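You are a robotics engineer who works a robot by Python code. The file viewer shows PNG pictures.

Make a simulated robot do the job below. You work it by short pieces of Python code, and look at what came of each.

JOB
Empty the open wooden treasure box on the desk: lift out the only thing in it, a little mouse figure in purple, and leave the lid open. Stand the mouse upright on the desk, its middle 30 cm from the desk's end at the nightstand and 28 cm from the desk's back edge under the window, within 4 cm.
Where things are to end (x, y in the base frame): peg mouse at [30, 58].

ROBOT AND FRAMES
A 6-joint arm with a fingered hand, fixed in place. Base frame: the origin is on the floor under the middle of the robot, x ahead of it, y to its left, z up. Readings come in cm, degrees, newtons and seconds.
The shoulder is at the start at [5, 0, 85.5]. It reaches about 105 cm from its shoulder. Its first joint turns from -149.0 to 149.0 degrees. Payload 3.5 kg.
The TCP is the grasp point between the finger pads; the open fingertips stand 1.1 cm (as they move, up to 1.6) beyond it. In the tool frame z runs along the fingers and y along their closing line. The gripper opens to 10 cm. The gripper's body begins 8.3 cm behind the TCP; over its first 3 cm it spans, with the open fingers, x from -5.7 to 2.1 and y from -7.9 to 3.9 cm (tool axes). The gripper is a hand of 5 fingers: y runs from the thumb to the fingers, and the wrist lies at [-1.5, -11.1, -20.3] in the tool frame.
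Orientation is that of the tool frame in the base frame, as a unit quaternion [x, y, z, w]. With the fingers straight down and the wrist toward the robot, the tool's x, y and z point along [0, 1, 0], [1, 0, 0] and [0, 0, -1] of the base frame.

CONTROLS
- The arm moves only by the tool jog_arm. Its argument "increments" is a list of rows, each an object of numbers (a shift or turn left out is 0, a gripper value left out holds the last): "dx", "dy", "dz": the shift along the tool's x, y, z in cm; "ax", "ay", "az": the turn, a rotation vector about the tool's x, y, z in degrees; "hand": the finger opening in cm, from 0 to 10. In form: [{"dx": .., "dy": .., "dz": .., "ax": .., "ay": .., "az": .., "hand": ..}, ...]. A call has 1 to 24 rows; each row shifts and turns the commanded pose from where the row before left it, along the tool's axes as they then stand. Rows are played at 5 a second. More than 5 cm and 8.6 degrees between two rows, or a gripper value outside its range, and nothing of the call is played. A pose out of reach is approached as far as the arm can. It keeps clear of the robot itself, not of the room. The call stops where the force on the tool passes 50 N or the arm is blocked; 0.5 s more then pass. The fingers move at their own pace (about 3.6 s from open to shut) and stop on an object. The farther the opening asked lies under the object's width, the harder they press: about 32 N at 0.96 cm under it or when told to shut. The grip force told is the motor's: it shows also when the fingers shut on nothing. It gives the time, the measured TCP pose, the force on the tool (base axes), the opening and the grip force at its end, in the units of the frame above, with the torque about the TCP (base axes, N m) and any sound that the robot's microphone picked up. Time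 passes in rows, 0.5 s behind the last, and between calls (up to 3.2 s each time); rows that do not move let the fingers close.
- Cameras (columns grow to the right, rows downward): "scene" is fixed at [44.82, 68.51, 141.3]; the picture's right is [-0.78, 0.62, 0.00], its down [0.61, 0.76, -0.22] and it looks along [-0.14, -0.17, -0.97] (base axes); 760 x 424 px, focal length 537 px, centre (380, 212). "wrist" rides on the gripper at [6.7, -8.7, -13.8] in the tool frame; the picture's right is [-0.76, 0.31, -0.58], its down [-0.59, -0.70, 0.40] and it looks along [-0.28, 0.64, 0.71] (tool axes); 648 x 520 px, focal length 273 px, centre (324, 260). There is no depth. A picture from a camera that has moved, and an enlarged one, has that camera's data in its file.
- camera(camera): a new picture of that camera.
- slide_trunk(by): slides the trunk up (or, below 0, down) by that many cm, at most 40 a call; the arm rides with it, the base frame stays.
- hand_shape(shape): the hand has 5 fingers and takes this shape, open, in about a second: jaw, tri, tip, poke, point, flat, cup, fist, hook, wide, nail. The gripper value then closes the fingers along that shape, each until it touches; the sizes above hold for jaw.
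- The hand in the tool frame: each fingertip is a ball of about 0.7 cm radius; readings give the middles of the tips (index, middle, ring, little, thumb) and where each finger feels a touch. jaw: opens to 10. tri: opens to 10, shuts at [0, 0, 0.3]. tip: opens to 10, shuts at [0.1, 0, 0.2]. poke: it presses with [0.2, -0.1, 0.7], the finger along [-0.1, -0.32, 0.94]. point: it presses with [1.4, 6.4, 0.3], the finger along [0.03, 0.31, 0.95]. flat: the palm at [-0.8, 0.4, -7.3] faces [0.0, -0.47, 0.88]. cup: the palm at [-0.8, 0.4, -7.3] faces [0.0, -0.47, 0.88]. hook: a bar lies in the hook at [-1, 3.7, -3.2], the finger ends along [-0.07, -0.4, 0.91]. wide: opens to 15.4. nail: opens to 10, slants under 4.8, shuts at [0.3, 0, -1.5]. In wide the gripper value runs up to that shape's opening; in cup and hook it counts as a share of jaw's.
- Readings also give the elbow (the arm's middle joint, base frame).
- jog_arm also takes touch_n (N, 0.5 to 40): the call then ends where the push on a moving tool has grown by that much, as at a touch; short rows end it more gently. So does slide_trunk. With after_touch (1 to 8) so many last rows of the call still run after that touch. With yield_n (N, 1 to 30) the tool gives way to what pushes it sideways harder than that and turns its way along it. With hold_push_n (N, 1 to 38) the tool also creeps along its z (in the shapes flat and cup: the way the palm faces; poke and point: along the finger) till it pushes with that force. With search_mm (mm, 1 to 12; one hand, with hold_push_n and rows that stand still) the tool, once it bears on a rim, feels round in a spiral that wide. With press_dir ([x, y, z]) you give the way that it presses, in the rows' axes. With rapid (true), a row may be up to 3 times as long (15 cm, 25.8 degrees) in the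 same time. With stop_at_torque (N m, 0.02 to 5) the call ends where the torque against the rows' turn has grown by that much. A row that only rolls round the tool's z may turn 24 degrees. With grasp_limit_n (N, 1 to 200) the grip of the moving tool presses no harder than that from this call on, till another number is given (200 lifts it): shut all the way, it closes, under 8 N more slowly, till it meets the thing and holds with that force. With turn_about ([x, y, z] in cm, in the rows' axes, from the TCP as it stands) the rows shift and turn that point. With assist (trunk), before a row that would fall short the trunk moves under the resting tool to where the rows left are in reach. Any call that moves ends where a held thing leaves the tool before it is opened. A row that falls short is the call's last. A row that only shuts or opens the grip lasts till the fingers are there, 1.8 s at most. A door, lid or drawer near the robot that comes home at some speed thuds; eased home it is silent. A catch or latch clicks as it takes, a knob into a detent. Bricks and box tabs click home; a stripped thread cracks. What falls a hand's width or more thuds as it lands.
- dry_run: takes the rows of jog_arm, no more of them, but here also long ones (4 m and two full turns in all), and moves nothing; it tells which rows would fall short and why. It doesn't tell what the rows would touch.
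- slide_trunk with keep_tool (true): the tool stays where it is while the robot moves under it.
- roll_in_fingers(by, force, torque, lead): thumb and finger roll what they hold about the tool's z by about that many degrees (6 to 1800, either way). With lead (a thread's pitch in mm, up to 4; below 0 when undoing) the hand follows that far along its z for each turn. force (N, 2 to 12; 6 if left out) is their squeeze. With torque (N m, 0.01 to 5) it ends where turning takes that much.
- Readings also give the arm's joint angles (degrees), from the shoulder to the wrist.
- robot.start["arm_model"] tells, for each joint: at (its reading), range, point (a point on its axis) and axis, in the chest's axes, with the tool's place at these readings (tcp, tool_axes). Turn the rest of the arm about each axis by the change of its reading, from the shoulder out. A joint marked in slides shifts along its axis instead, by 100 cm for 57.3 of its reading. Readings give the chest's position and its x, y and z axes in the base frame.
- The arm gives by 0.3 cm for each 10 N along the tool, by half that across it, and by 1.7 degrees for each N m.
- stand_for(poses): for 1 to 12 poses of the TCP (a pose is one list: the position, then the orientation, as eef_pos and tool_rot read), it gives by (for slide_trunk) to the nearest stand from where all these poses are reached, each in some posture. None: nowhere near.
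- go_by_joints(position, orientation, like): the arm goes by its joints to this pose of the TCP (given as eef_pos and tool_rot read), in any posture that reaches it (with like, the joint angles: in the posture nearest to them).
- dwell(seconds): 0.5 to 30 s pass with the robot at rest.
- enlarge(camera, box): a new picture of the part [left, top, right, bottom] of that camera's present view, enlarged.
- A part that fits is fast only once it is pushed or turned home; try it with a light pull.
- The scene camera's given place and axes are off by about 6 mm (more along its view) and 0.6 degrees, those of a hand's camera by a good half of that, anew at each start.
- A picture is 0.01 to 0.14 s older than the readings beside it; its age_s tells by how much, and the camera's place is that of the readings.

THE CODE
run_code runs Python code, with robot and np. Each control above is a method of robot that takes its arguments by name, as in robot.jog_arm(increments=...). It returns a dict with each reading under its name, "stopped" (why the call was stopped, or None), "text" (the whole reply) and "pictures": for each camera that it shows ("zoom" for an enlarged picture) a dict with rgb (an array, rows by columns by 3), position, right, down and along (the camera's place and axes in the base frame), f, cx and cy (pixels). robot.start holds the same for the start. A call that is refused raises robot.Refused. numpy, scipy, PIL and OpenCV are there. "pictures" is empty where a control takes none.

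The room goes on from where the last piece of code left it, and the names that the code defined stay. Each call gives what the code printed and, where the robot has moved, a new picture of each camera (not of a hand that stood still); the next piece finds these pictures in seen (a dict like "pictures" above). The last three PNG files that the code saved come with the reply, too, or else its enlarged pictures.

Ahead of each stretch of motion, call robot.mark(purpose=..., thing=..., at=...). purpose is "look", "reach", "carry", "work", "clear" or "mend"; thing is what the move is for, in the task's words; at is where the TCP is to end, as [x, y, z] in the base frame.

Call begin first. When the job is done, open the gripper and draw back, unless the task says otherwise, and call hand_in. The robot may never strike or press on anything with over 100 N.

Request:
begin()

```text
The code runs in /workdir/runs/start0.
t: 0.0
eef_pos: [41.65, 45.95, 75.59]
tool_rot: [0.707, 0.707, 0.0, 0.001]
force: [-0.7, -0.4, -0.5]
wrist_torque: [-0.01, 0.03, -0.02]
opening: 9.98
finger_force: 0.1
shape: jaw
fingertips: [[0.55, 5.56, -0.09], [-1.1, 5.7, 0.38], [-2.82, 5.67, 0.0], [-4.3, 5.29, -2.11], [-0.08, -5.87, 0.24]]
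joint angles: [-59.9, 101.8, 0.0, 2.3, -31.6, -82.3, 58.7]
elbow: [25.63, 35.76, 94.09]
trunk travel left (down, up): [-35.0, 36.0]
chest position: [0.02, 0.18, 85.6]
chest axes: [[1.0, 0.0, -0.0002], [0.0, 1.0, -0.0025], [0.0002, 0.0025, 1.0]]
at 0 s; pictures: scene, wrist
```

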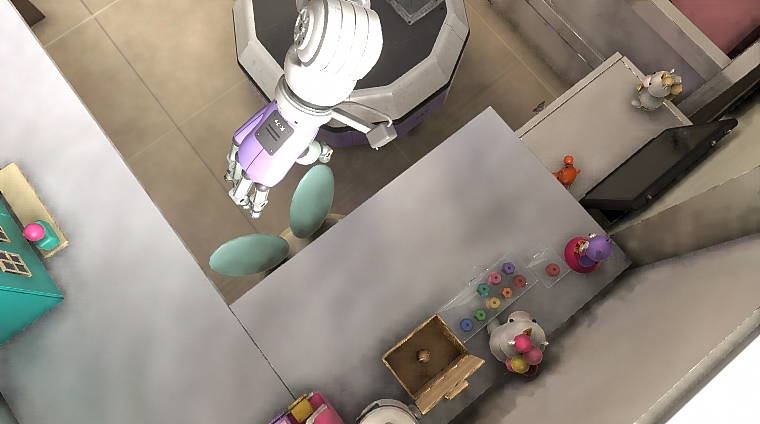

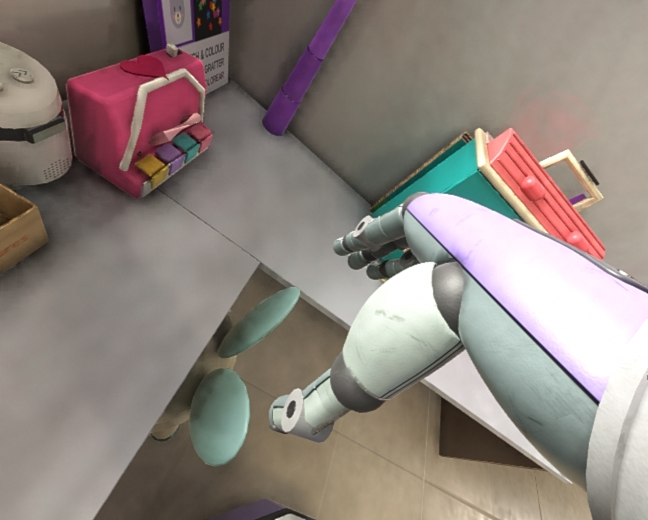

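```python
print(robot.start.keys())
print(robot.start['arm_model'])
for k,v in robot.start['pictures'].items():
    print(k,{a:b for a,b in v.items() if a!='rgb'})
z1=robot.enlarge(camera='scene',box=[370,300,500,424])
z2=robot.enlarge(camera='scene',box=[400,335,445,380])
z3=robot.enlarge(camera='wrist',box=[0,140,160,300])
for z in (z1,z2,z3):
    print({a:b for a,b in z['pictures']['zoom'].items() if a!='rgb'}, z['pictures']['zoom']['rgb'].shape)
```

```text
dict_keys(['stopped', 'text', 't', 'eef_pos', 'tool_rot', 'force', 'wrist_torque', 'opening', 'finger_force', 'shape', 'fingertips', 'joint angles', 'elbow', 'trunk travel left (down, up)', 'chest position', 'chest axes', 'pictures', 'arm_model'])
{'at': [-59.9, 101.78, 0.0, 2.35, -31.65, -82.33, 58.75], 'range': [[-147.0, 147.0], [38.0, 138.0], [0.0, 0.0], [0.0, 19.0], [-164.0, 164.0], [-115.0, 115.0], [-172.0, 172.0]], 'point': [[4.98, -0.18, -12.99], [4.98, -0.22, 0.01], [22.65, 30.25, 7.44], [25.65, 35.42, 8.7], [25.65, 35.42, 8.7], [30.55, 43.88, 10.77], [34.47, 43.9, 5.58]], 'axis': [[0.0002, 0.0025, -1.0], [0.8652, -0.5015, -0.0011], [0.0, 0.0, 0.0], [0.4909, 0.8464, 0.2064], [0.4909, 0.8464, 0.2064], [0.6827, -0.5209, 0.5125], [0.602, 0.0033, -0.7985]], 'slides': [False, False, False, True, False, False, False], 'tcp': [41.68, 45.47, -9.52], 'tool_axes': [[-0.0001, 1.0, 0.0041], [1.0, 0.0001, 0.0002], [0.0002, 0.0041, -1.0]]}
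scene {'position': array([ 44.82,  68.51, 141.3 ]), 'right': array([-0.7814,  0.624 ,  0.    ]), 'down': array([ 0.6082,  0.7617, -0.2232]), 'along': array([-0.1393, -0.1744, -0.9748]), 'f': 537.1, 'cx': 380.0, 'cy': 212.0, 'age_s': 0.041}
wrist {'position': array([33.12, 52.55, 89.48]), 'right': array([ 0.3063, -0.757 ,  0.5771]), 'down': array([-0.7031, -0.5887, -0.399 ]), 'along': array([ 0.6418, -0.2835, -0.7126]), 'f': 273.0, 'cx': 324.0, 'cy': 260.0, 'age_s': 0.02}
{'position': array([ 44.82,  68.51, 141.3 ]), 'right': array([-0.7814,  0.624 ,  0.    ]), 'down': array([ 0.6082,  0.7617, -0.2232]), 'along': array([-0.1393, -0.1744, -0.9748]), 'f': 1836.5, 'cx': 191.9, 'cy': -300.9, 'age_s': 0.041} (424, 760, 3)
{'position': array([ 44.82,  68.51, 141.3 ]), 'right': array([-0.7814,  0.624 ,  0.    ]), 'down': array([ 0.6082,  0.7617, -0.2232]), 'along': array([-0.1393, -0.1744, -0.9748]), 'f': 5060.6, 'cx': -20.4, 'cy': -1158.9, 'age_s': 0.041} (424, 760, 3)
{'position': array([33.12, 52.55, 89.48]), 'right': array([ 0.3063, -0.757 ,  0.5771]), 'down': array([-0.7031, -0.5887, -0.399 ]), 'along': array([ 0.6418, -0.2835, -0.7126]), 'f': 887.2, 'cx': 1053.0, 'cy': 390.0, 'age_s': 0.02} (520, 648, 3)
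at 0 s; pictures: 002_zoom.png, 003_zoom.png, 004_zoom.png
```

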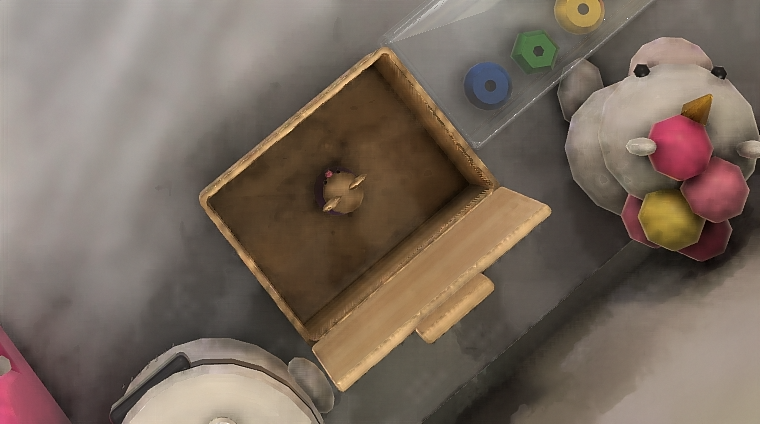

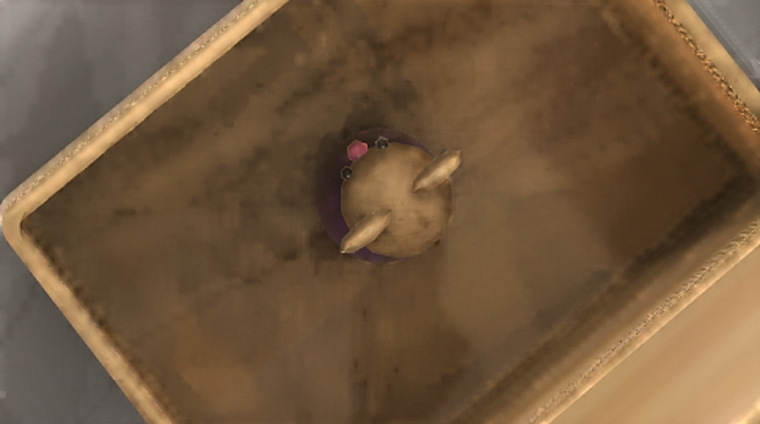

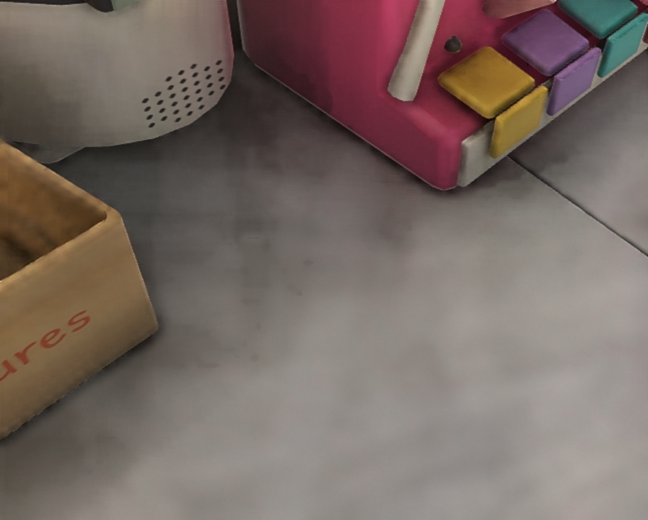

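```python
def ray(p,u,v):
    d=np.array(p['along'])+np.array(p['right'])*(u-p['cx'])/p['f']+np.array(p['down'])*(v-p['cy'])/p['f']
    return np.array(p['position'],float),d/np.linalg.norm(d)
def tri(*rs):
    A=np.zeros((3,3));b=np.zeros(3)
    for o,d in rs:
        M=np.eye(3)-np.outer(d,d);A+=M;b+=M@o
    x=np.linalg.solve(A,b)
    return x.round(2),[round(float(np.linalg.norm(np.cross(x-o,d))),2) for o,d in rs]
def onz(p,u,v,z):
    o,d=ray(p,u,v);return (o+d*(z-o[2])/d[2]).round(2)
def proj(p,X):
    r=np.array(X)-p['position'];w=r@p['along']
    return np.array([p['cx']+p['f']*(r@p['right'])/w,p['cy']+p['f']*(r@p['down'])/w])
S=robot.start['pictures']['scene'];W=robot.start['pictures']['wrist']
Z1,Z2,Z3=[z['pictures']['zoom'] for z in (z1,z2,z3)]
print('seam',tri(ray(S,229,305),ray(W,260,263)))
print('rim corner',tri(ray(Z1,203,197),ray(Z3,117,212)))
za=robot.enlarge(camera='scene',box=[200,280,320,420])['pictures']['zoom']
zb=robot.enlarge(camera='wrist',box=[140,170,300,300])['pictures']['zoom']
zc=robot.enlarge(camera='scene',box=[380,80,680,330])['pictures']['zoom']
```

```text
seam (array([62.69, 47.13, 44.4 ]), [0.54, 0.54])
rim corner (array([46.72, 71.51, 52.47]), [0.13, 0.13])
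at 0 s; pictures: 005_zoom.png, 006_zoom.png, 007_zoom.png
```

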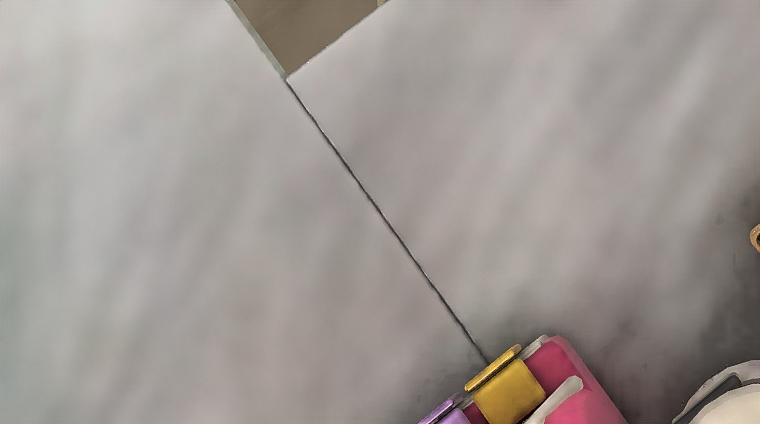

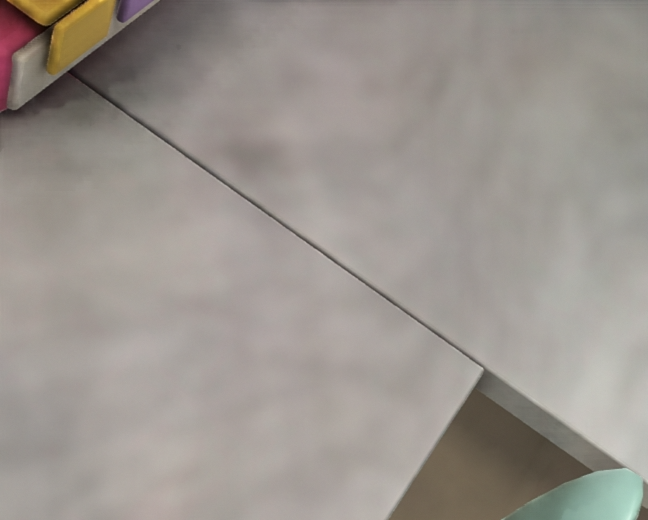

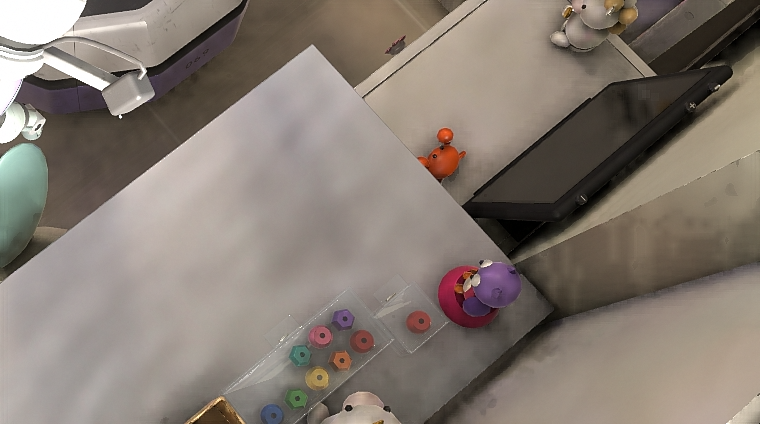

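```python
print('seam',tri(ray(za,286,79),ray(zb,484,369)))
print('yellow key',tri(ray(za,465,388),ray(Z3,493,157)),tri(ray(za,519,346),ray(Z3,546,86)))
for h in (44,45,46):
    print(h,'desk front-left',onz(zc,312,44,h),'back-left',onz(zc,553,313,h),'back',onz(zc,430,420,h),'seam',onz(za,286,79,h),'box foot(wrist)',onz(Z3,158,326,h),onz(Z3,0,438,h))
for h in (52.5,):
    for n,(u,v) in dict(a=(200,196),b=(385,45),c=(497,186),d=(309,344),ia=(210,199),ib=(385,55),ic=(487,186),id=(309,333)).items(): print(n,onz(Z1,u,v,h))
    print('rim wrist',onz(Z3,0,290,h),onz(Z3,0,143,h))
for h in (60,63,65):
    print('lid',h,[onz(Z1,u,v,h) for u,v in ((313,347),(340,392),(551,210),(503,186),(430,343),(494,288))])
for h in (46,49,52): print('mouse',h,onz(Z2,397,199,h),onz(Z2,342,251,h),onz(Z2,461,152,h),onz(Z2,385,195,h))
print(proj(S,[30,58,45]))
```

```text
seam (array([62.81, 47.25, 44.42]), [0.57, 0.57])
yellow key (array([64.57, 68.9 , 42.16]), [0.88, 0.88]) (array([60.03, 67.28, 54.07]), [1.26, 1.26])
44 desk front-left [ 0.98 47.9  44.  ] back-left [ 1.23 87.34 44.  ] back [19.18 87.36 44.  ] seam [62.76 47.74 44.  ] box foot(wrist) [46.9  71.32 44.  ] [40.82 71.24 44.  ]
45 desk front-left [ 1.43 48.11 45.  ] back-left [ 1.68 87.15 45.  ] back [19.45 87.16 45.  ] seam [62.58 47.95 45.  ] box foot(wrist) [46.6  70.91 45.  ] [40.65 70.83 45.  ]
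46 desk front-left [ 1.88 48.32 46.  ] back-left [ 2.13 86.95 46.  ] back [19.71 86.97 46.  ] seam [62.39 48.16 46.  ] box foot(wrist) [46.29 70.5  46.  ] [40.48 70.42 46.  ]
a [46.69 71.46 52.5 ]
b [35.48 71.54 52.5 ]
c [35.56 79.78 52.5 ]
d [46.88 79.71 52.5 ]
ia [46.41 71.86 52.5 ]
ib [35.78 71.9  52.5 ]
ic [35.92 79.49 52.5 ]
id [46.58 79.34 52.5 ]
rim wrist [42.89 71.18 52.5 ] [46.75 74.94 52.5 ]
lid 60 [array([46.65, 78.96, 60.  ]), array([46.9 , 81.05, 60.  ]), array([35.18, 81.02, 60.  ]), array([36.14, 78.99, 60.  ]), array([42.71, 81.91, 60.  ]), array([39.16, 81.91, 60.  ])]
lid 63 [array([46.58, 78.58, 63.  ]), array([46.83, 80.58, 63.  ]), array([35.54, 80.56, 63.  ]), array([36.46, 78.6 , 63.  ]), array([42.79, 81.42, 63.  ]), array([39.37, 81.42, 63.  ])]
lid 65 [array([46.54, 78.32, 65.  ]), array([46.78, 80.28, 65.  ]), array([35.78, 80.25, 65.  ]), array([36.67, 78.34, 65.  ]), array([42.84, 81.09, 65.  ]), array([39.51, 81.09, 65.  ])]
mouse 46 [41.08 76.01 46.  ] [42.45 76.09 46.  ] [39.64 76.1  46.  ] [41.21 75.82 46.  ]
mouse 49 [41.2  75.78 49.  ] [42.52 75.85 49.  ] [39.81 75.86 49.  ] [41.32 75.59 49.  ]
mouse 52 [41.32 75.54 52.  ] [42.6  75.61 52.  ] [39.97 75.62 52.  ] [41.44 75.36 52.  ]
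[407.58880411 236.58421063]
at 0 s; pictures: none, as the robot has not moved
```

```python
zd=robot.enlarge(camera='scene',box=[405,345,495,420])['pictures']['zoom']
ze=robot.enlarge(camera='scene',box=[210,70,410,230])['pictures']['zoom']
zf=robot.enlarge(camera='wrist',box=[0,175,100,280])['pictures']['zoom']
for h in (49,50,51,52,53): print(h,onz(Z3,120,213,h),onz(Z1,199,196,h))
```

```text
49 [48.14 73.12 49.  ] [46.8  71.55 49.  ]
50 [47.77 72.61 50.  ] [46.78 71.52 50.  ]
51 [47.39 72.1  51.  ] [46.76 71.48 51.  ]
52 [47.02 71.59 52.  ] [46.74 71.45 52.  ]
53 [46.65 71.09 53.  ] [46.72 71.42 53.  ]
at 0 s; pictures: 008_zoom.png, 009_zoom.png, 010_zoom.png
```

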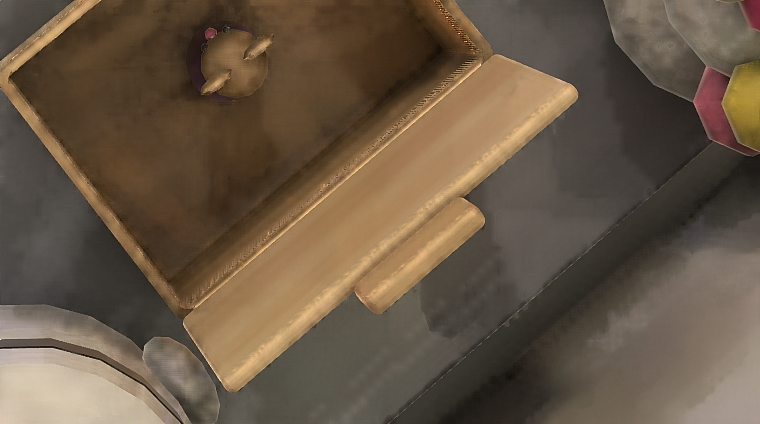

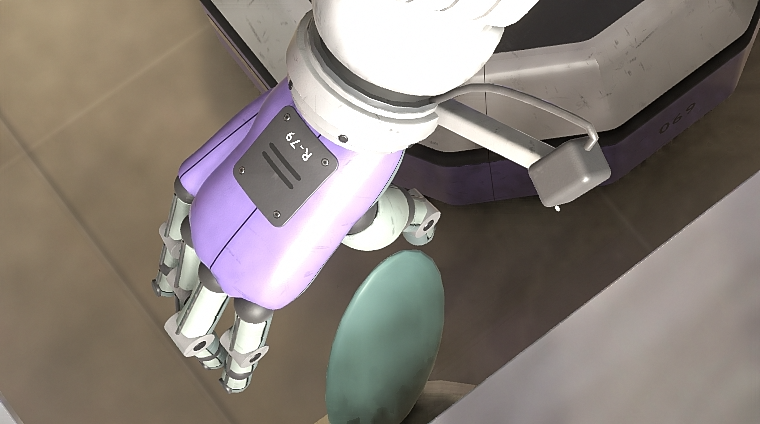

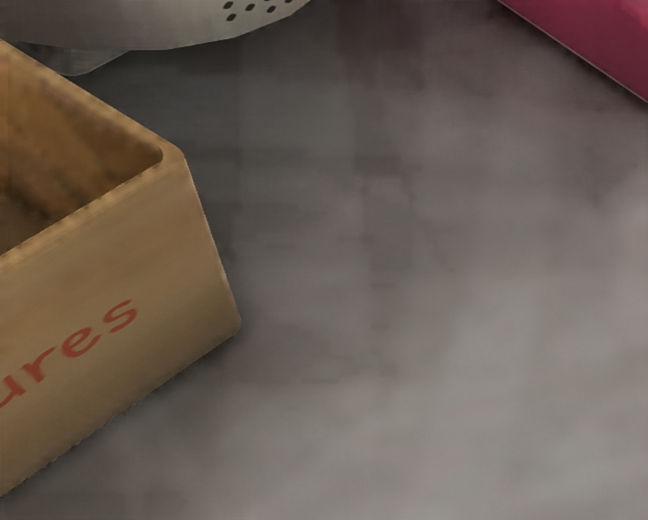

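```python
robot.mark(purpose='reach',thing='peg mouse',at=[41.2,75.7,49.5])
r=robot.hand_shape(shape='tip');print(r['text'])
ze=robot.enlarge(camera='scene',box=[210,70,410,230])['pictures']['zoom']
```

```text
t: 0.9
eef_pos: [41.61, 45.94, 75.62]
tool_rot: [0.707, 0.707, 0.0, 0.001]
force: [0.0, 0.3, 0.6]
wrist_torque: [-0.02, 0.02, 0.04]
opening: 9.98
finger_force: 0.1
shape: tip
fingertips: [[0.1, 5.46, 0.0], [-0.98, -1.14, -2.96], [-2.4, -1.6, -3.45], [-3.52, -1.44, -4.21], [-0.08, -5.87, 0.24]]
joint angles: [-60.0, 101.8, 0.0, 2.4, -31.7, -82.4, 58.7]
elbow: [25.56, 35.66, 94.38]
trunk travel left (down, up): [-35.0, 36.0]
chest position: [0.03, 0.16, 85.6]
chest axes: [[1.0, 0.0, -0.0002], [0.0, 1.0, -0.0025], [0.0002, 0.0025, 1.0]]
at 1 s; pictures: scene, wrist, 012_zoom.png
```

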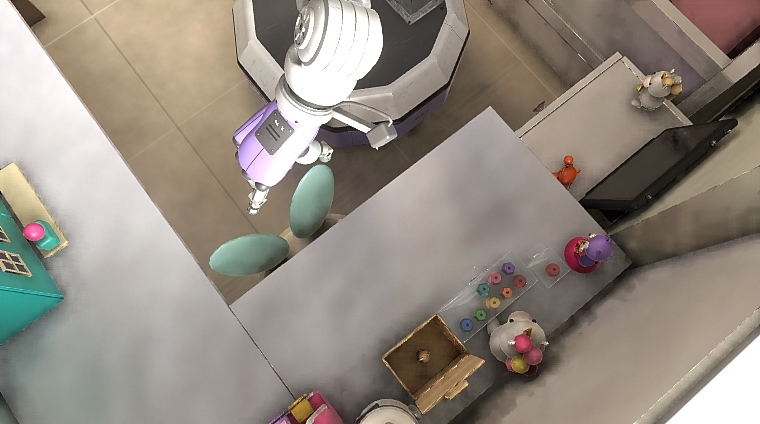

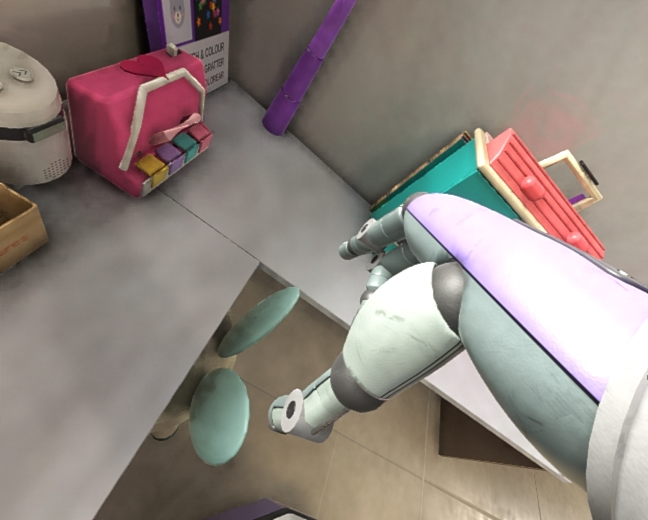

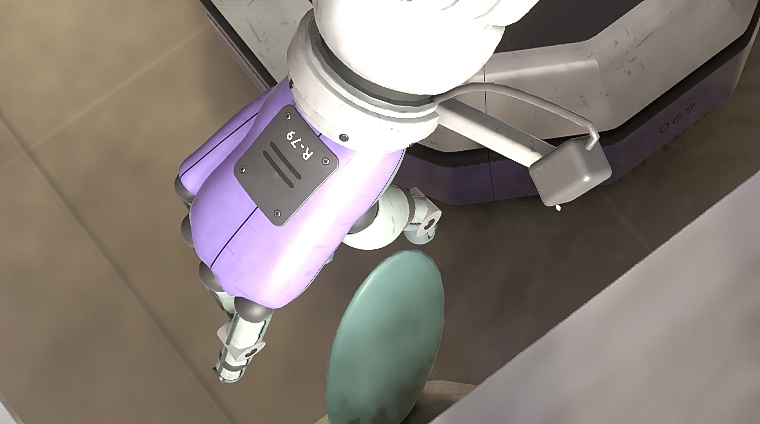

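```python
from scipy.spatial.transform import Rotation as Ro, Slerp
last=r
def Rz(a): return Ro.from_euler('z',a,degrees=True)
R0=Ro.from_matrix(np.array([[0,1,0],[1,0,0],[0,0,-1]]).T)
print('chair ear',tri(ray(S,312,200),ray(W,218,417)))
for n,(u,v) in dict(foot=(580,90),body=(645,140),head=(680,135),snout=(672,65),eyes=(680,72),earL=(640,147),earR=(752,150),mane=(680,146),horn=(712,95),hornbase=(697,112),yellow=(670,220)).items():
    print(n,[tuple(onz(Z1,u,v,h)[:2]) for h in (46,50,54,58,62)])
for h in (70,80,90,100): print('sill',h,onz(S,636,424,h),onz(S,760,307,h))
for yaw in (0,10,20):
    q=list((Rz(yaw)*R0).as_quat())
    print(yaw,robot.stand_for(poses=[[41.2,75.7,49]+q,[41.2,75.7,60]+q,[30,58,49]+q])['text'])
zu=robot.enlarge(camera='scene',box=[470,295,570,390])['pictures']['zoom']
zw=robot.enlarge(camera='wrist',box=[310,180,450,320])['pictures']['zoom']
```

```text
chair ear (array([38.8 , 37.63, 33.52]), [0.8, 0.8])
foot [(np.float64(28.51), np.float64(79.66)), (np.float64(29.19), np.float64(79.19)), (np.float64(29.88), np.float64(78.72)), (np.float64(30.56), np.float64(78.25)), (np.float64(31.25), np.float64(77.79))]
body [(np.float64(27.58), np.float64(83.56)), (np.float64(28.3), np.float64(82.93)), (np.float64(29.02), np.float64(82.3)), (np.float64(29.75), np.float64(81.67)), (np.float64(30.47), np.float64(81.03))]
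head [(np.float64(26.03), np.float64(84.48)), (np.float64(26.82), np.float64(83.81)), (np.float64(27.61), np.float64(83.14)), (np.float64(28.4), np.float64(82.47)), (np.float64(29.19), np.float64(81.8))]
snout [(np.float64(24.03), np.float64(81.65)), (np.float64(24.9), np.float64(81.09)), (np.float64(25.77), np.float64(80.54)), (np.float64(26.64), np.float64(79.99)), (np.float64(27.52), np.float64(79.44))]
eyes [(np.float64(23.94), np.float64(82.16)), (np.float64(24.82), np.float64(81.59)), (np.float64(25.69), np.float64(81.01)), (np.float64(26.57), np.float64(80.44)), (np.float64(27.45), np.float64(79.87))]
earL [(np.float64(28.0), np.float64(83.66)), (np.float64(28.71), np.float64(83.02)), (np.float64(29.41), np.float64(82.39)), (np.float64(30.12), np.float64(81.75)), (np.float64(30.83), np.float64(81.12))]
earR [(np.float64(23.69), np.float64(87.29)), (np.float64(24.58), np.float64(86.5)), (np.float64(25.46), np.float64(85.72)), (np.float64(26.35), np.float64(84.93)), (np.float64(27.24), np.float64(84.14))]
mane [(np.float64(26.39), np.float64(84.88)), (np.float64(27.17), np.float64(84.2)), (np.float64(27.94), np.float64(83.51)), (np.float64(28.71), np.float64(82.82)), (np.float64(29.49), np.float64(82.13))]
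horn [(np.float64(23.44), np.float64(84.02)), (np.float64(24.34), np.float64(83.37)), (np.float64(25.24), np.float64(82.72)), (np.float64(26.13), np.float64(82.07)), (np.float64(27.03), np.float64(81.42))]
hornbase [(np.float64(24.6), np.float64(84.17)), (np.float64(25.45), np.float64(83.52)), (np.float64(26.3), np.float64(82.86)), (np.float64(27.15), np.float64(82.2)), (np.float64(27.99), np.float64(81.54))]
yellow [(np.float64(29.19), np.float64(87.25)), (np.float64(29.85), np.float64(86.46)), (np.float64(30.51), np.float64(85.67)), (np.float64(31.16), np.float64(84.89)), (np.float64(31.82), np.float64(84.1))]
sill 70 [26.6  96.93 70.  ] [ 3.73 96.76 70.  ]
sill 80 [29.15 92.94 80.  ] [ 9.49 92.79 80.  ]
sill 90 [31.71 88.96 90.  ] [15.25 88.83 90.  ]
sill 100 [ 34.26  84.97 100.  ] [ 21.02  84.87 100.  ]
0 by: None
10 by: -10.0
20 by: -10.0
at 1 s; pictures: scene, wrist, 017_zoom.png, 018_zoom.png
```

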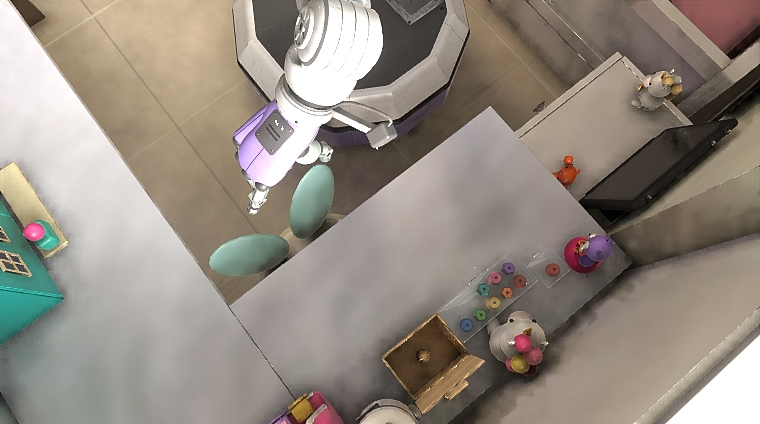

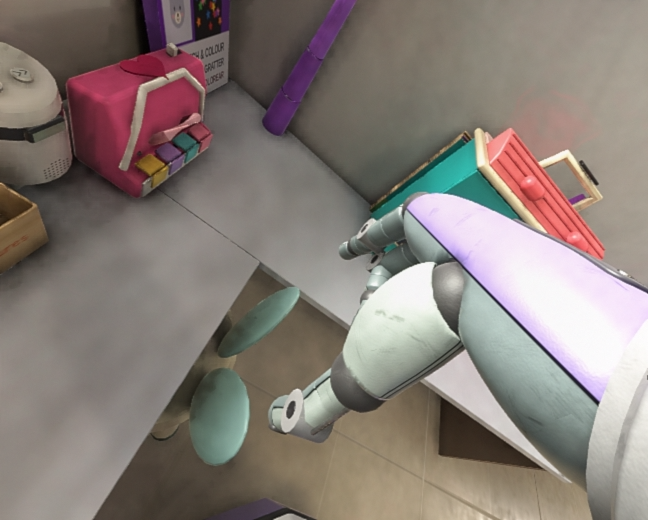

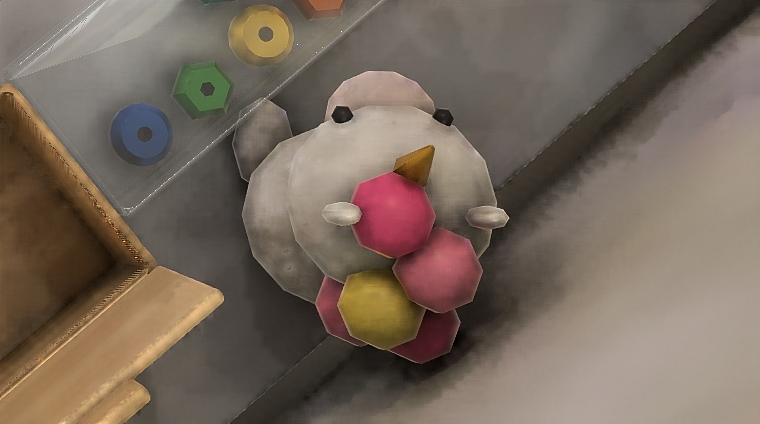

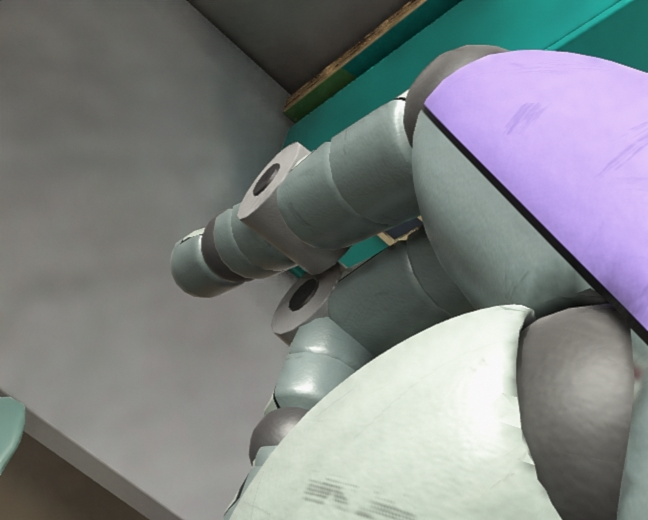

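```python
def totool(X,r): return Ro.from_quat(r['tool_rot']).inv().apply(np.array(X)-np.array(r['eef_pos'])).round(2)
def onx(p,u,v,x,r):
    o,d=ray(p,u,v);R=Ro.from_quat(r['tool_rot']);o=R.inv().apply(o-np.array(r['eef_pos']));d=R.inv().apply(d)
    return (o+d*(x-o[0])/d[0]).round(2)
X,e=tri(ray(zw,266,180),ray(ze,252,354));print('idx PIP hub',totool(X,last),e)
X,e=tri(ray(zw,200,267),ray(ze,230,370));print('idx tip',totool(X,last),e)
X,e=tri(ray(zw,470,110),ray(ze,255,305));print('idx MCP',totool(X,last),e)
X,e=tri(ray(seen['wrist'],292,410),ray(ze,427,226));print('thumb IP hub',totool(X,last),e)
for x in (0,-0.3,-0.6): print('mid PIP',onx(zw,303,294,x,last))
print('mid DIP',onx(zw,285,440,-1,last))
Rl=Ro.from_quat(last['tool_rot'])
for t in last['fingertips']:
    X=Rl.apply(t)+last['eef_pos'];print(t,proj(zw,X).round(),proj(seen['wrist'],X).round(),proj(ze,X).round())
am=robot.start['arm_model']
def fk(q):
    R=Ro.identity();t=np.zeros(3)
    for i in range(7):
        a=np.array(am['axis'][i]);p=np.array(am['point'][i]);d=q[i]-am['at'][i]
        if am['slides'][i]: t=t+R.apply(a*d*100/57.3)
        elif np.linalg.norm(a)>0:
            Q=Ro.from_rotvec(a*np.radians(d));t=t+R.apply(p-Q.apply(p));R=R*Q
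    return R.apply(am['tcp'])+t,R*Ro.from_matrix(np.array(am['tool_axes']).T)
from scipy.optimize import least_squares
def ik(P,R,chest,q0=None):
    q0=np.array(q0 if q0 is not None else last['joint angles'],float)
    def f(q):
        p,Q=fk(q);return np.r_[p+chest-P,(Q*R.inv()).as_rotvec()*57,q[2]]
    return least_squares(f,q0).x.round(1)
for dz in (0,-5,-10,-15):
  for yaw in (0,10,15,20,30):
    print(dz,yaw,ik([41.2,75.7,49],Rz(yaw)*R0,np.array([0,0.16,85.6+dz])),ik([41.2,75.7,60],Rz(yaw)*R0,np.array([0,0.16,85.6+dz]))[3])
```

```text
idx PIP hub [ 1.46  4.63 -3.86] [0.47, 0.47]
idx tip [ 0.16  5.98 -0.04] [0.49, 0.49]
idx MCP [ 1.24  3.13 -8.01] [0.45, 0.45]
thumb IP hub [ 0.82 -5.64 -1.69] [0.55, 0.55]
mid PIP [ 0.    2.44 -4.42]
mid PIP [-0.3   2.94 -3.99]
mid PIP [-0.6   3.44 -3.56]
mid DIP [-1.    0.63 -3.52]
[0.1, 5.46, 0.0] [174. 274.] [340. 254.] [233. 353.]
[-0.98, -1.14, -2.96] [233. 548.] [355. 328.] [321. 234.]
[-2.4, -1.6, -3.45] [320. 620.] [379. 347.] [309. 202.]
[-3.52, -1.44, -4.21] [416. 640.] [405. 352.] [289. 180.]
[-0.08, -5.87, 0.24] [-54. 869.] [278. 414.] [421. 211.]
0 0 [-71.3  78.1  -0.   18.4 -37.6 -69.4  82.2] 17.5
0 10 [-70.6  77.9  -0.   17.4 -36.1 -62.9  73.1] 16.6
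0 15 [-70.1  77.7  -0.   17.  -34.9 -59.7  68.2] 16.1
0 20 [-69.6  77.6   0.   16.6 -33.3 -56.6  63. ] 15.7
0 30 [-68.3  77.4   0.   16.  -28.9 -50.8  51.5] 15.1
-5 0 [-71.3  81.6   0.   17.9 -36.8 -72.3  79.9] 17.4
-5 10 [-70.6  81.5  -0.   16.9 -35.1 -65.9  70.8] 16.5
-5 15 [-70.1  81.4   0.   16.5 -33.8 -62.7  65.9] 16.0
-5 20 [-69.6  81.3  -0.   16.1 -32.1 -59.7  60.7] 15.6
-5 30 [-68.3  81.2   0.   15.5 -27.5 -54.1  49.3] 15.0
-10 0 [-71.3  85.3  -0.   17.6 -36.2 -75.2  77.7] 17.5
-10 10 [-70.6  85.2   0.   16.6 -34.2 -68.9  68.5] 16.5
-10 15 [-70.1  85.1  -0.   16.2 -32.8 -65.8  63.6] 16.1
-10 20 [-69.6  85.1  -0.   15.8 -31.  -62.9  58.4] 15.7
-10 30 [-68.3  85.   -0.   15.1 -26.3 -57.5  47.2] 15.1
-15 0 [-71.3  88.9  -0.   17.4 -35.7 -78.1  75.5] 17.7
-15 10 [-70.6  88.9   0.   16.5 -33.5 -72.   66.3] 16.8
-15 15 [-70.1  88.9   0.   16.  -32.  -69.   61.4] 16.4
-15 20 [-69.6  88.9  -0.   15.6 -30.1 -66.2  56.3] 16.0
-15 30 [-68.4  88.8   0.   15.  -25.3 -60.9  45.2] 15.3
at 1 s; pictures: none, as the robot has not moved
```

```python
def pose(r): return np.array(r['eef_pos'],float),Ro.from_quat(r['tool_rot'])
def rows_from(P,R,poses,hands=None):
    rows=[]
    for i,(p,Q) in enumerate(poses):
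        d=R.inv().apply(np.array(p)-P);a=np.degrees((R.inv()*Q).as_rotvec())
        row=dict(zip(('dx','dy','dz','ax','ay','az'),[round(float(v),4) for v in np.r_[d,a]]))
        if hands is not None and hands[i] is not None: row['hand']=float(hands[i])
        rows.append(row);P,R=np.array(p,float),Q
    return rows
def bez(pts,s):
    pts=[np.array(p,float) for p in pts]
    while len(pts)>1: pts=[a*(1-s)+b*s for a,b in zip(pts,pts[1:])]
    return pts[0]
def path(P,R,ctrl,Q,n):
    sl=Slerp([0,1],Ro.concatenate([R,Q]));out=[]
    for i in range(1,n+1):
        t=i/n;s=t*t*(3-2*t)
        out.append((bez([P]+list(ctrl),s),sl(min(s,1))))
    return out
P,R=pose(last)
for yaw in (10,15,20):
    Q=Rz(yaw)*R0
    print(yaw,robot.dry_run(increments=rows_from(P,R,[([41.2,70,63],Q),([41.2,75.7,56],Q),([41.2,75.7,48.5],Q),([41.2,75.5,60],Q),([30,58,56],Q),([30,58,48],Q)]))['text'])
```

```text
10 every row is in reach
fingertips at the last pose, as now bent (base frame): [[35.4, 58.9, 48.2], [29.1, 56.8, 51.2], [28.9, 55.2, 51.7], [29.3, 54.2, 52.4], [24.3, 56.9, 47.9]]
15 every row is in reach
fingertips at the last pose, as now bent (base frame): [[35.3, 59.4, 48.2], [29.2, 56.7, 51.2], [29.1, 55.2, 51.7], [29.6, 54.1, 52.4], [24.4, 56.4, 47.9]]
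20 every row is in reach
fingertips at the last pose, as now bent (base frame): [[35.2, 59.9, 48.2], [29.3, 56.7, 51.2], [29.4, 55.1, 51.7], [29.9, 54.1, 52.4], [24.6, 55.9, 47.9]]
at 1 s; pictures: scene, wrist
```

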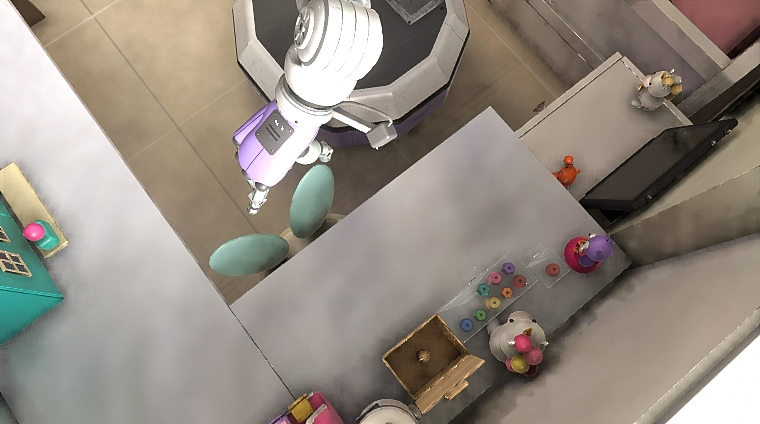

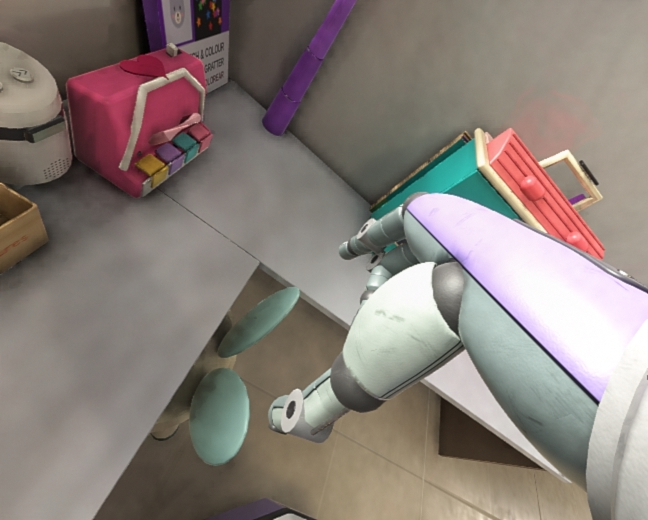

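```python
Q=Rz(15)*R0
W0=seen['wrist'];r0=last
robot.mark(purpose='reach',thing='peg mouse',at=[41.2,75.7,49.5])
P,R=pose(last)
ps=path(P,R,[[41.4,62,70],[41.2,70.5,62]],Q,14)
last=robot.jog_arm(increments=rows_from(P,R,ps,[4.2]*14));print(last['text'])
r1=last
W1=robot.camera(camera='wrist')['pictures']['wrist']
u,v=proj(W1,[41.2,75.7,49]);print(u,v)
w1a=robot.enlarge(camera='wrist',box=[int(u-120),int(v-100),int(u+120),int(v+100)])['pictures']['zoom']
w1b=robot.enlarge(camera='wrist',box=[int(u-40),int(v-35),int(u+40),int(v+35)])['pictures']['zoom']
s1=robot.enlarge(camera='scene',box=[370,300,500,424])['pictures']['zoom']
```

```text
t: 4.9
eef_pos: [41.06, 70.4, 62.29]
tool_rot: [0.611, 0.792, -0.001, 0.0]
force: [-0.3, -0.5, 0.4]
wrist_torque: [0.02, -0.02, 0.01]
opening: 3.8
finger_force: 0.1
shape: tip
fingertips: [[0.07, 2.77, 0.37], [-0.92, -1.19, -3.24], [-2.43, -1.68, -4.09], [-3.44, -1.6, -4.77], [0.09, -2.83, 0.32]]
joint angles: [-68.6, 87.8, 0.0, 13.0, -31.7, -67.3, 60.9]
elbow: [27.29, 56.52, 83.17]
joints allow a turn about the tool's z of: [60.0, -140.0]
trunk travel left (down, up): [-35.0, 36.0]
chest position: [0.03, 0.21, 85.6]
chest axes: [[1.0, 0.0, -0.0002], [0.0, 1.0, -0.0031], [0.0002, 0.0031, 1.0]]
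204.66747574587748 307.1152953931072
at 5 s; pictures: scene, wrist, 026_zoom.png, 027_zoom.png, 028_zoom.png
```

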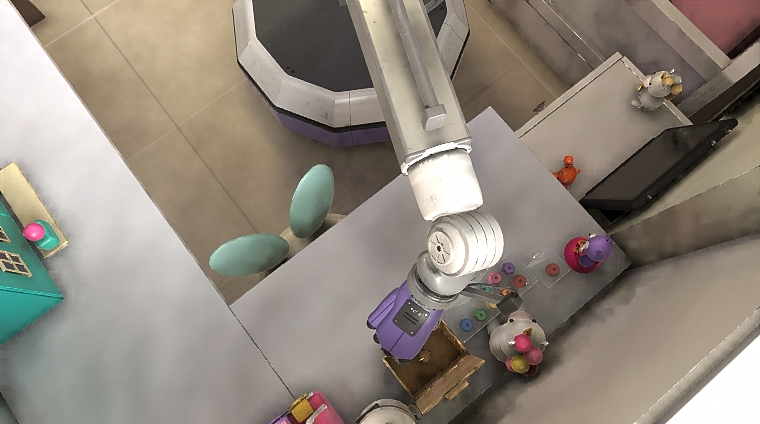

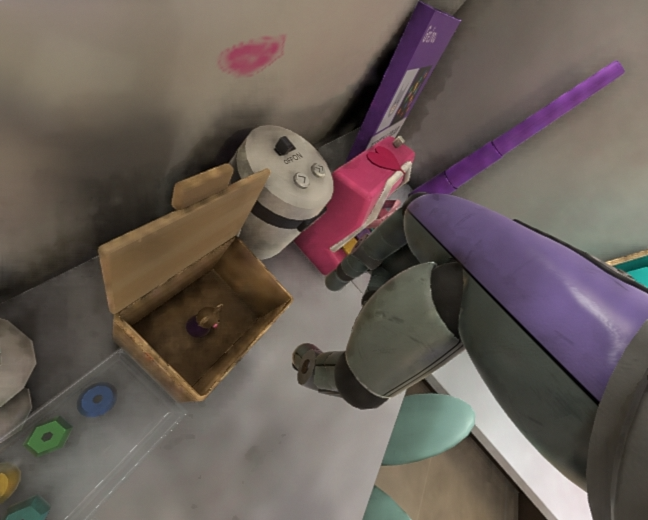

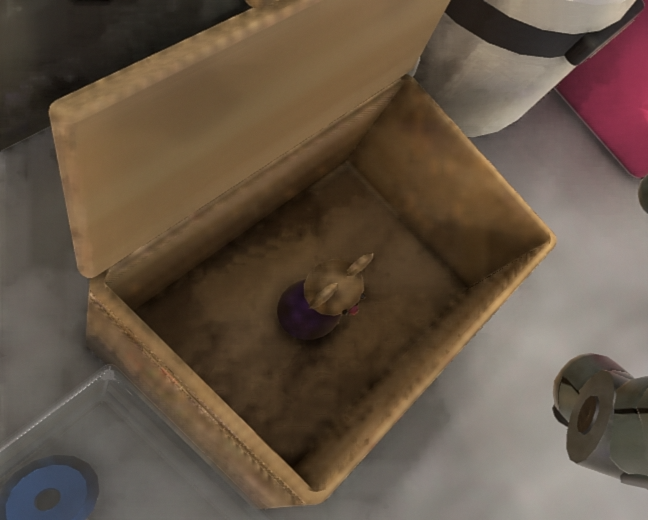

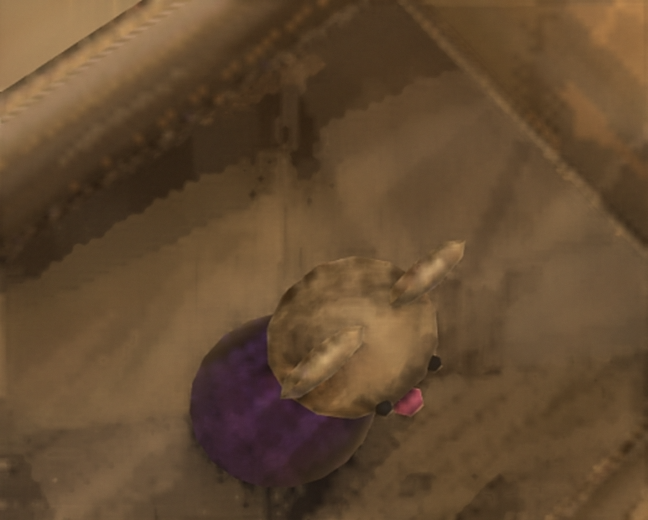

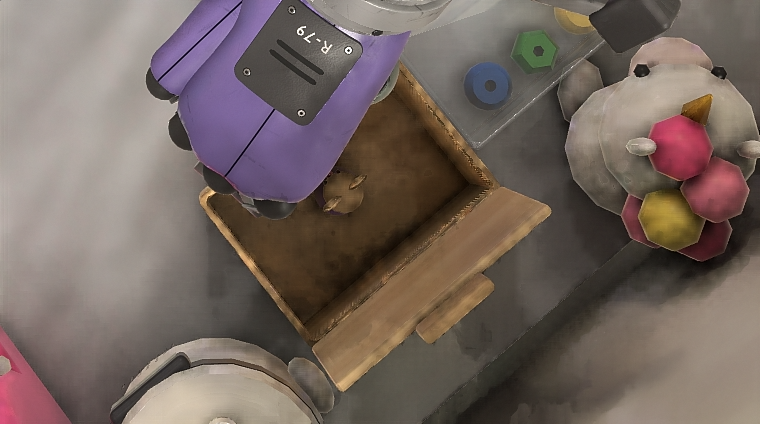

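```python
obs={
'A':[(Z1,199,196),(w1a,555,240),(Z3,120,213)],
'B':[(Z1,385,46),(w1a,316,503)],
'ib':[(Z1,385,55),(w1a,316,490)],
'ic':[(Z1,487,186),(w1a,105,281)],
'id':[(Z1,309,333),(w1a,406,82)],
'lidL':[(zd,577,94),(w1a,52,105)],
'lidR':[(zd,229,389),(W1,268,171)],
'head':[(Z2,397,199),(w1b,353,337)],
'earR':[(Z2,342,251),(w1b,464,242)],
'earL':[(Z2,461,152),(w1b,283,397)],
'nose':[(Z2,357,150),(w1b,409,402)],
'eyeR':[(Z2,347,174),(w1b,434,363)],
'eyeL':[(Z2,382,143),(w1b,384,408)],
'base':[(Z2,385,195),(w1b,281,401)],
'blue':[(Z1,490,86),(w1a,47,498)],
'green':[(Z1,538,51),(W1,47,436)],
'seam':[(za,286,79),(zb,484,369)],
}
for k,o in obs.items(): print(k,tri(*[ray(*a) for a in o]))
def isscene(p): return p['position'][2]>135
def adj(p,c):
    c=c[:6] if isscene(p) else c[6:12]
    M=np.array([p['right'],p['down'],p['along']]).T
    M2=M@Ro.from_rotvec(np.radians(c[3:])).as_matrix()
    q=dict(p);q.update(position=p['position']+M@c[:3],right=M2[:,0],down=M2[:,1],along=M2[:,2]);return q
sig=np.array([.4,.4,.8,.4,.4,.4,.22,.22,.35,.22,.22,.22])
def ba(obs,known=()):
    ks=list(obs);x0=np.r_[np.zeros(12),np.concatenate([tri(*[ray(*a) for a in obs[k]])[0] for k in ks])]
    def f(x):
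        res=list(x[:12]/sig)
        for i,k in enumerate(ks):
            X=x[12+3*i:15+3*i]
            for p,u,v in obs[k]:
                o,d=ray(adj(p,x),u,v);res+=list(np.cross(X-o,d)/0.08)
        for X,p,u,v,s in known:
            o,d=ray(adj(p,x),u,v);res+=list(np.cross(X-o,d)/s)
        return np.array(res)
    s=least_squares(f,x0);print('cost',s.cost,'cam',s.x[:12].round(2))
    return s.x[:12],{k:s.x[12+3*i:15+3*i].round(2) for i,k in enumerate(ks)}
cam,pts=ba(obs)
for k in pts: print(k,pts[k])
w1c=robot.enlarge(camera='wrist',box=[270,250,410,400])['pictures']['zoom']
P,R=pose(last)
for t in last['fingertips']: print(t,proj(w1c,R.apply(t)+P).round(),proj(adj(w1c,cam),R.apply(t)+P).round())
print(w1c['f'],totool(W1['position'],last))
```

```text
A (array([46.58, 70.99, 53.17]), [0.44, 0.45, 0.01])
B (array([35.26, 71.09, 53.36]), [0.57, 0.57])
ib (array([35.5 , 71.36, 53.27]), [0.62, 0.62])
ic (array([35.71, 79.58, 49.9 ]), [0.23, 0.23])
id (array([46.6 , 79.08, 52.61]), [0.25, 0.25])
lidL (array([35.3 , 80.91, 60.12]), [0.11, 0.11])
lidR (array([46.86, 80.4 , 61.54]), [0.33, 0.33])
head (array([41.08, 75.29, 48.39]), [0.54, 0.54])
earR (array([42.46, 75.27, 49.7 ]), [0.53, 0.53])
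earL (array([39.71, 75.3 , 49.18]), [0.55, 0.55])
nose (array([41.06, 74.19, 48.4 ]), [0.56, 0.56])
eyeR (array([41.49, 74.36, 48.79]), [0.56, 0.56])
eyeL (array([40.66, 74.35, 48.75]), [0.55, 0.55])
base (array([41.05, 75.34, 44.79]), [0.58, 0.58])
blue (array([31.65, 76.18, 45.15]), [0.58, 0.58])
green (array([28.57, 76.35, 45.95]), [0.6, 0.6])
seam (array([62.81, 47.25, 44.42]), [0.57, 0.57])
cost 12.185421220247186 cam [-0.02 -0.28 -0.82  0.69 -0.22 -0.21  0.06  0.09  0.29  0.   -0.08 -0.25]
A [46.26 70.45 53.52]
B [35.02 70.47 53.4 ]
ib [35.26 70.75 53.39]
ic [35.32 78.48 52.97]
id [46.01 78.36 53.47]
lidL [34.89 79.77 62.15]
lidR [46.31 79.74 61.96]
head [40.64 74.62 49.53]
earR [42.   74.62 50.68]
earL [39.29 74.63 50.41]
nose [40.65 73.55 49.35]
eyeR [41.06 73.72 49.73]
eyeL [40.25 73.71 49.75]
base [40.61 74.64 46.06]
blue [31.56 75.33 48.14]
green [28.68 75.49 48.84]
seam [62.25 46.7  45.39]
[0.07, 2.77, 0.37] [280. 106.] [278. 103.]
[-0.92, -1.19, -3.24] [390. 257.] [388. 256.]
[-2.43, -1.68, -4.09] [495. 326.] [496. 327.]
[-3.44, -1.6, -4.77] [579. 348.] [581. 350.]
[0.09, -2.83, 0.32] [178. 360.] [173. 360.]
946.4 [  6.54  -8.62 -13.75]
at 5 s; pictures: 030_zoom.png
```

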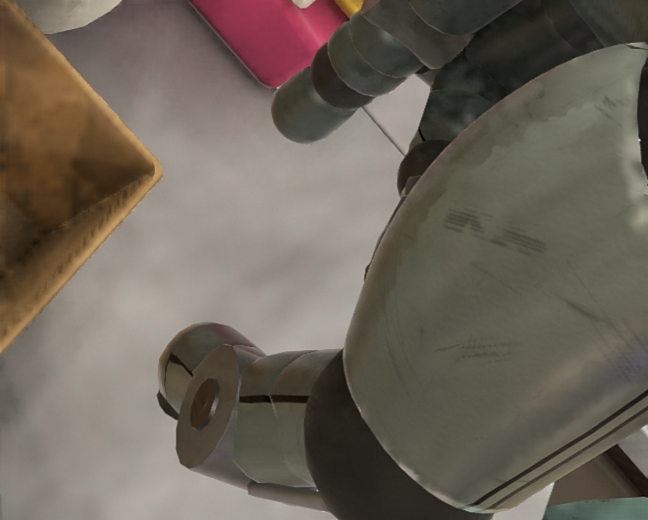

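```python
def tipw(r,i): P,R=pose(r);return R.apply(r['fingertips'][i])+P
known=[(tipw(r1,0),w1c,305,110,0.12),(tipw(r1,4),w1c,208,372,0.15),(tipw(r0,0),zw,203,265,0.12),(tipw(r0,0),ze,230,368,0.15)]
obs['pink']=[(Z3,445,189),(w1c,268,87)]
o2={k:v for k,v in obs.items() if k not in('pink',)}
print('pink',tri(*[ray(*a) for a in obs['pink']]),'A ww',tri(ray(w1a,555,240),ray(Z3,120,213)))
cam,pts=ba(obs,known)
for k in pts: print(k,pts[k])
for X,p,u,v,s in known: print(proj(adj(p,cam),X).round(),u,v)
for h in (44,44.5,45,45.5): print(h,onz(adj(Z3,cam),158,326,h),onz(adj(w1a,cam),349,160,h),onz(adj(w1a,cam),262,506,h))
```

```text
pink (array([58.37, 68.3 , 45.89]), [0.07, 0.07]) A ww (array([46.28, 70.69, 53.61]), [0.14, 0.14])
cost 17.590172295611755 cam [ 0.25 -0.09 -0.16  0.62 -0.14 -0.24 -0.39  0.05  0.44 -0.02 -0.3  -0.32]
A [46.04 70.83 53.24]
B [34.84 70.84 53.16]
ib [35.08 71.12 53.15]
ic [35.12 78.82 52.68]
id [45.77 78.71 53.17]
lidL [34.7  80.08 61.89]
lidR [46.07 80.06 61.64]
head [40.42 74.98 49.25]
earR [41.77 74.98 50.39]
earL [39.08 74.98 50.14]
nose [40.43 73.91 49.07]
eyeR [40.84 74.09 49.45]
eyeL [40.03 74.07 49.47]
base [40.38 75.   45.77]
blue [31.37 75.68 47.85]
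green [28.5  75.83 48.57]
seam [61.91 47.22 45.25]
pink [58.2  68.59 45.3 ]
[304. 106.] 305 110
[204. 366.] 208 372
[201. 271.] 203 265
[233. 369.] 230 368
44 [46.51 71.3  44.  ] [46.64 78.98 44.  ] [35.15 70.67 44.  ]
44.5 [46.36 71.09 44.5 ] [46.4  78.92 44.5 ] [35.08 70.73 44.5 ]
45 [46.22 70.88 45.  ] [46.15 78.85 45.  ] [35.02 70.79 45.  ]
45.5 [46.07 70.67 45.5 ] [45.9  78.78 45.5 ] [34.96 70.86 45.5 ]
at 5 s; pictures: none, as the robot has not moved
```

```python
robot.mark(purpose='reach',thing='peg mouse',at=[40.5,75.0,49.2])
P,R=pose(last)
ps=path(P,R,[[40.6,74.6,59.5],[40.5,74.9,55.3]],Q,8)
last=robot.jog_arm(increments=rows_from(P,R,ps));print(last['text'])
r2=last
W2=robot.camera(camera='wrist')['pictures']['wrist']
u,v=proj(adj(W2,cam),pts['head']);print(u,v)
w2a=robot.enlarge(camera='wrist',box=[int(u-130),int(v-110),int(u+130),int(v+110)])['pictures']['zoom']
w2b=robot.enlarge(camera='wrist',box=[int(u-40),int(v-35),int(u+40),int(v+35)])['pictures']['zoom']
s2=robot.enlarge(camera='scene',box=[370,300,560,424])['pictures']['zoom']
for k in pts: print(k,proj(adj(w2a,cam),pts[k]).round(),proj(adj(w2b,cam),pts[k]).round())
```

```text
t: 6.9
eef_pos: [40.66, 74.98, 55.43]
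tool_rot: [0.607, 0.795, 0.003, 0.002]
force: [0.5, -0.7, 0.9]
wrist_torque: [-0.03, -0.01, 0.01]
opening: 3.81
finger_force: 0.0
shape: tip
fingertips: [[0.07, 2.77, 0.37], [-0.92, -1.19, -3.24], [-2.43, -1.68, -4.09], [-3.44, -1.6, -4.77], [0.09, -2.83, 0.32]]
joint angles: [-70.2, 82.6, 0.0, 15.6, -33.6, -63.3, 65.3]
elbow: [26.74, 61.22, 77.2]
joints allow a turn about the tool's z of: [30.0, -110.0]
trunk travel left (down, up): [-35.0, 36.0]
chest position: [0.03, 0.22, 85.6]
chest axes: [[1.0, 0.0, -0.0002], [0.0, 1.0, -0.0032], [0.0002, 0.0032, 1.0]]
278.28078229531803 335.2060870725957
A [556. 210.] [1052.  102.]
B [372. 532.] [ 476. 1114.]
ib [370. 513.] [ 469. 1055.]
ic [135. 272.] [-269.  299.]
id [403.  41.] [ 573. -428.]
lidL [228.  70.] [  23. -337.]
lidR [ 565. -164.] [ 1082. -1071.]
head [324. 260.] [325. 261.]
earR [366. 224.] [456. 147.]
earL [311. 286.] [282. 341.]
nose [344. 285.] [386. 338.]
eyeR [353. 270.] [415. 291.]
eyeL [339. 288.] [371. 349.]
base [279. 280.] [184. 323.]
blue [ 48. 516.] [-543. 1065.]
green [-81. 653.] [-948. 1495.]
seam [787. 351.] [1781.  545.]
pink [559. 135.] [1064. -134.]
at 7 s; pictures: scene, wrist, 033_zoom.png, 034_zoom.png, 035_zoom.png
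```

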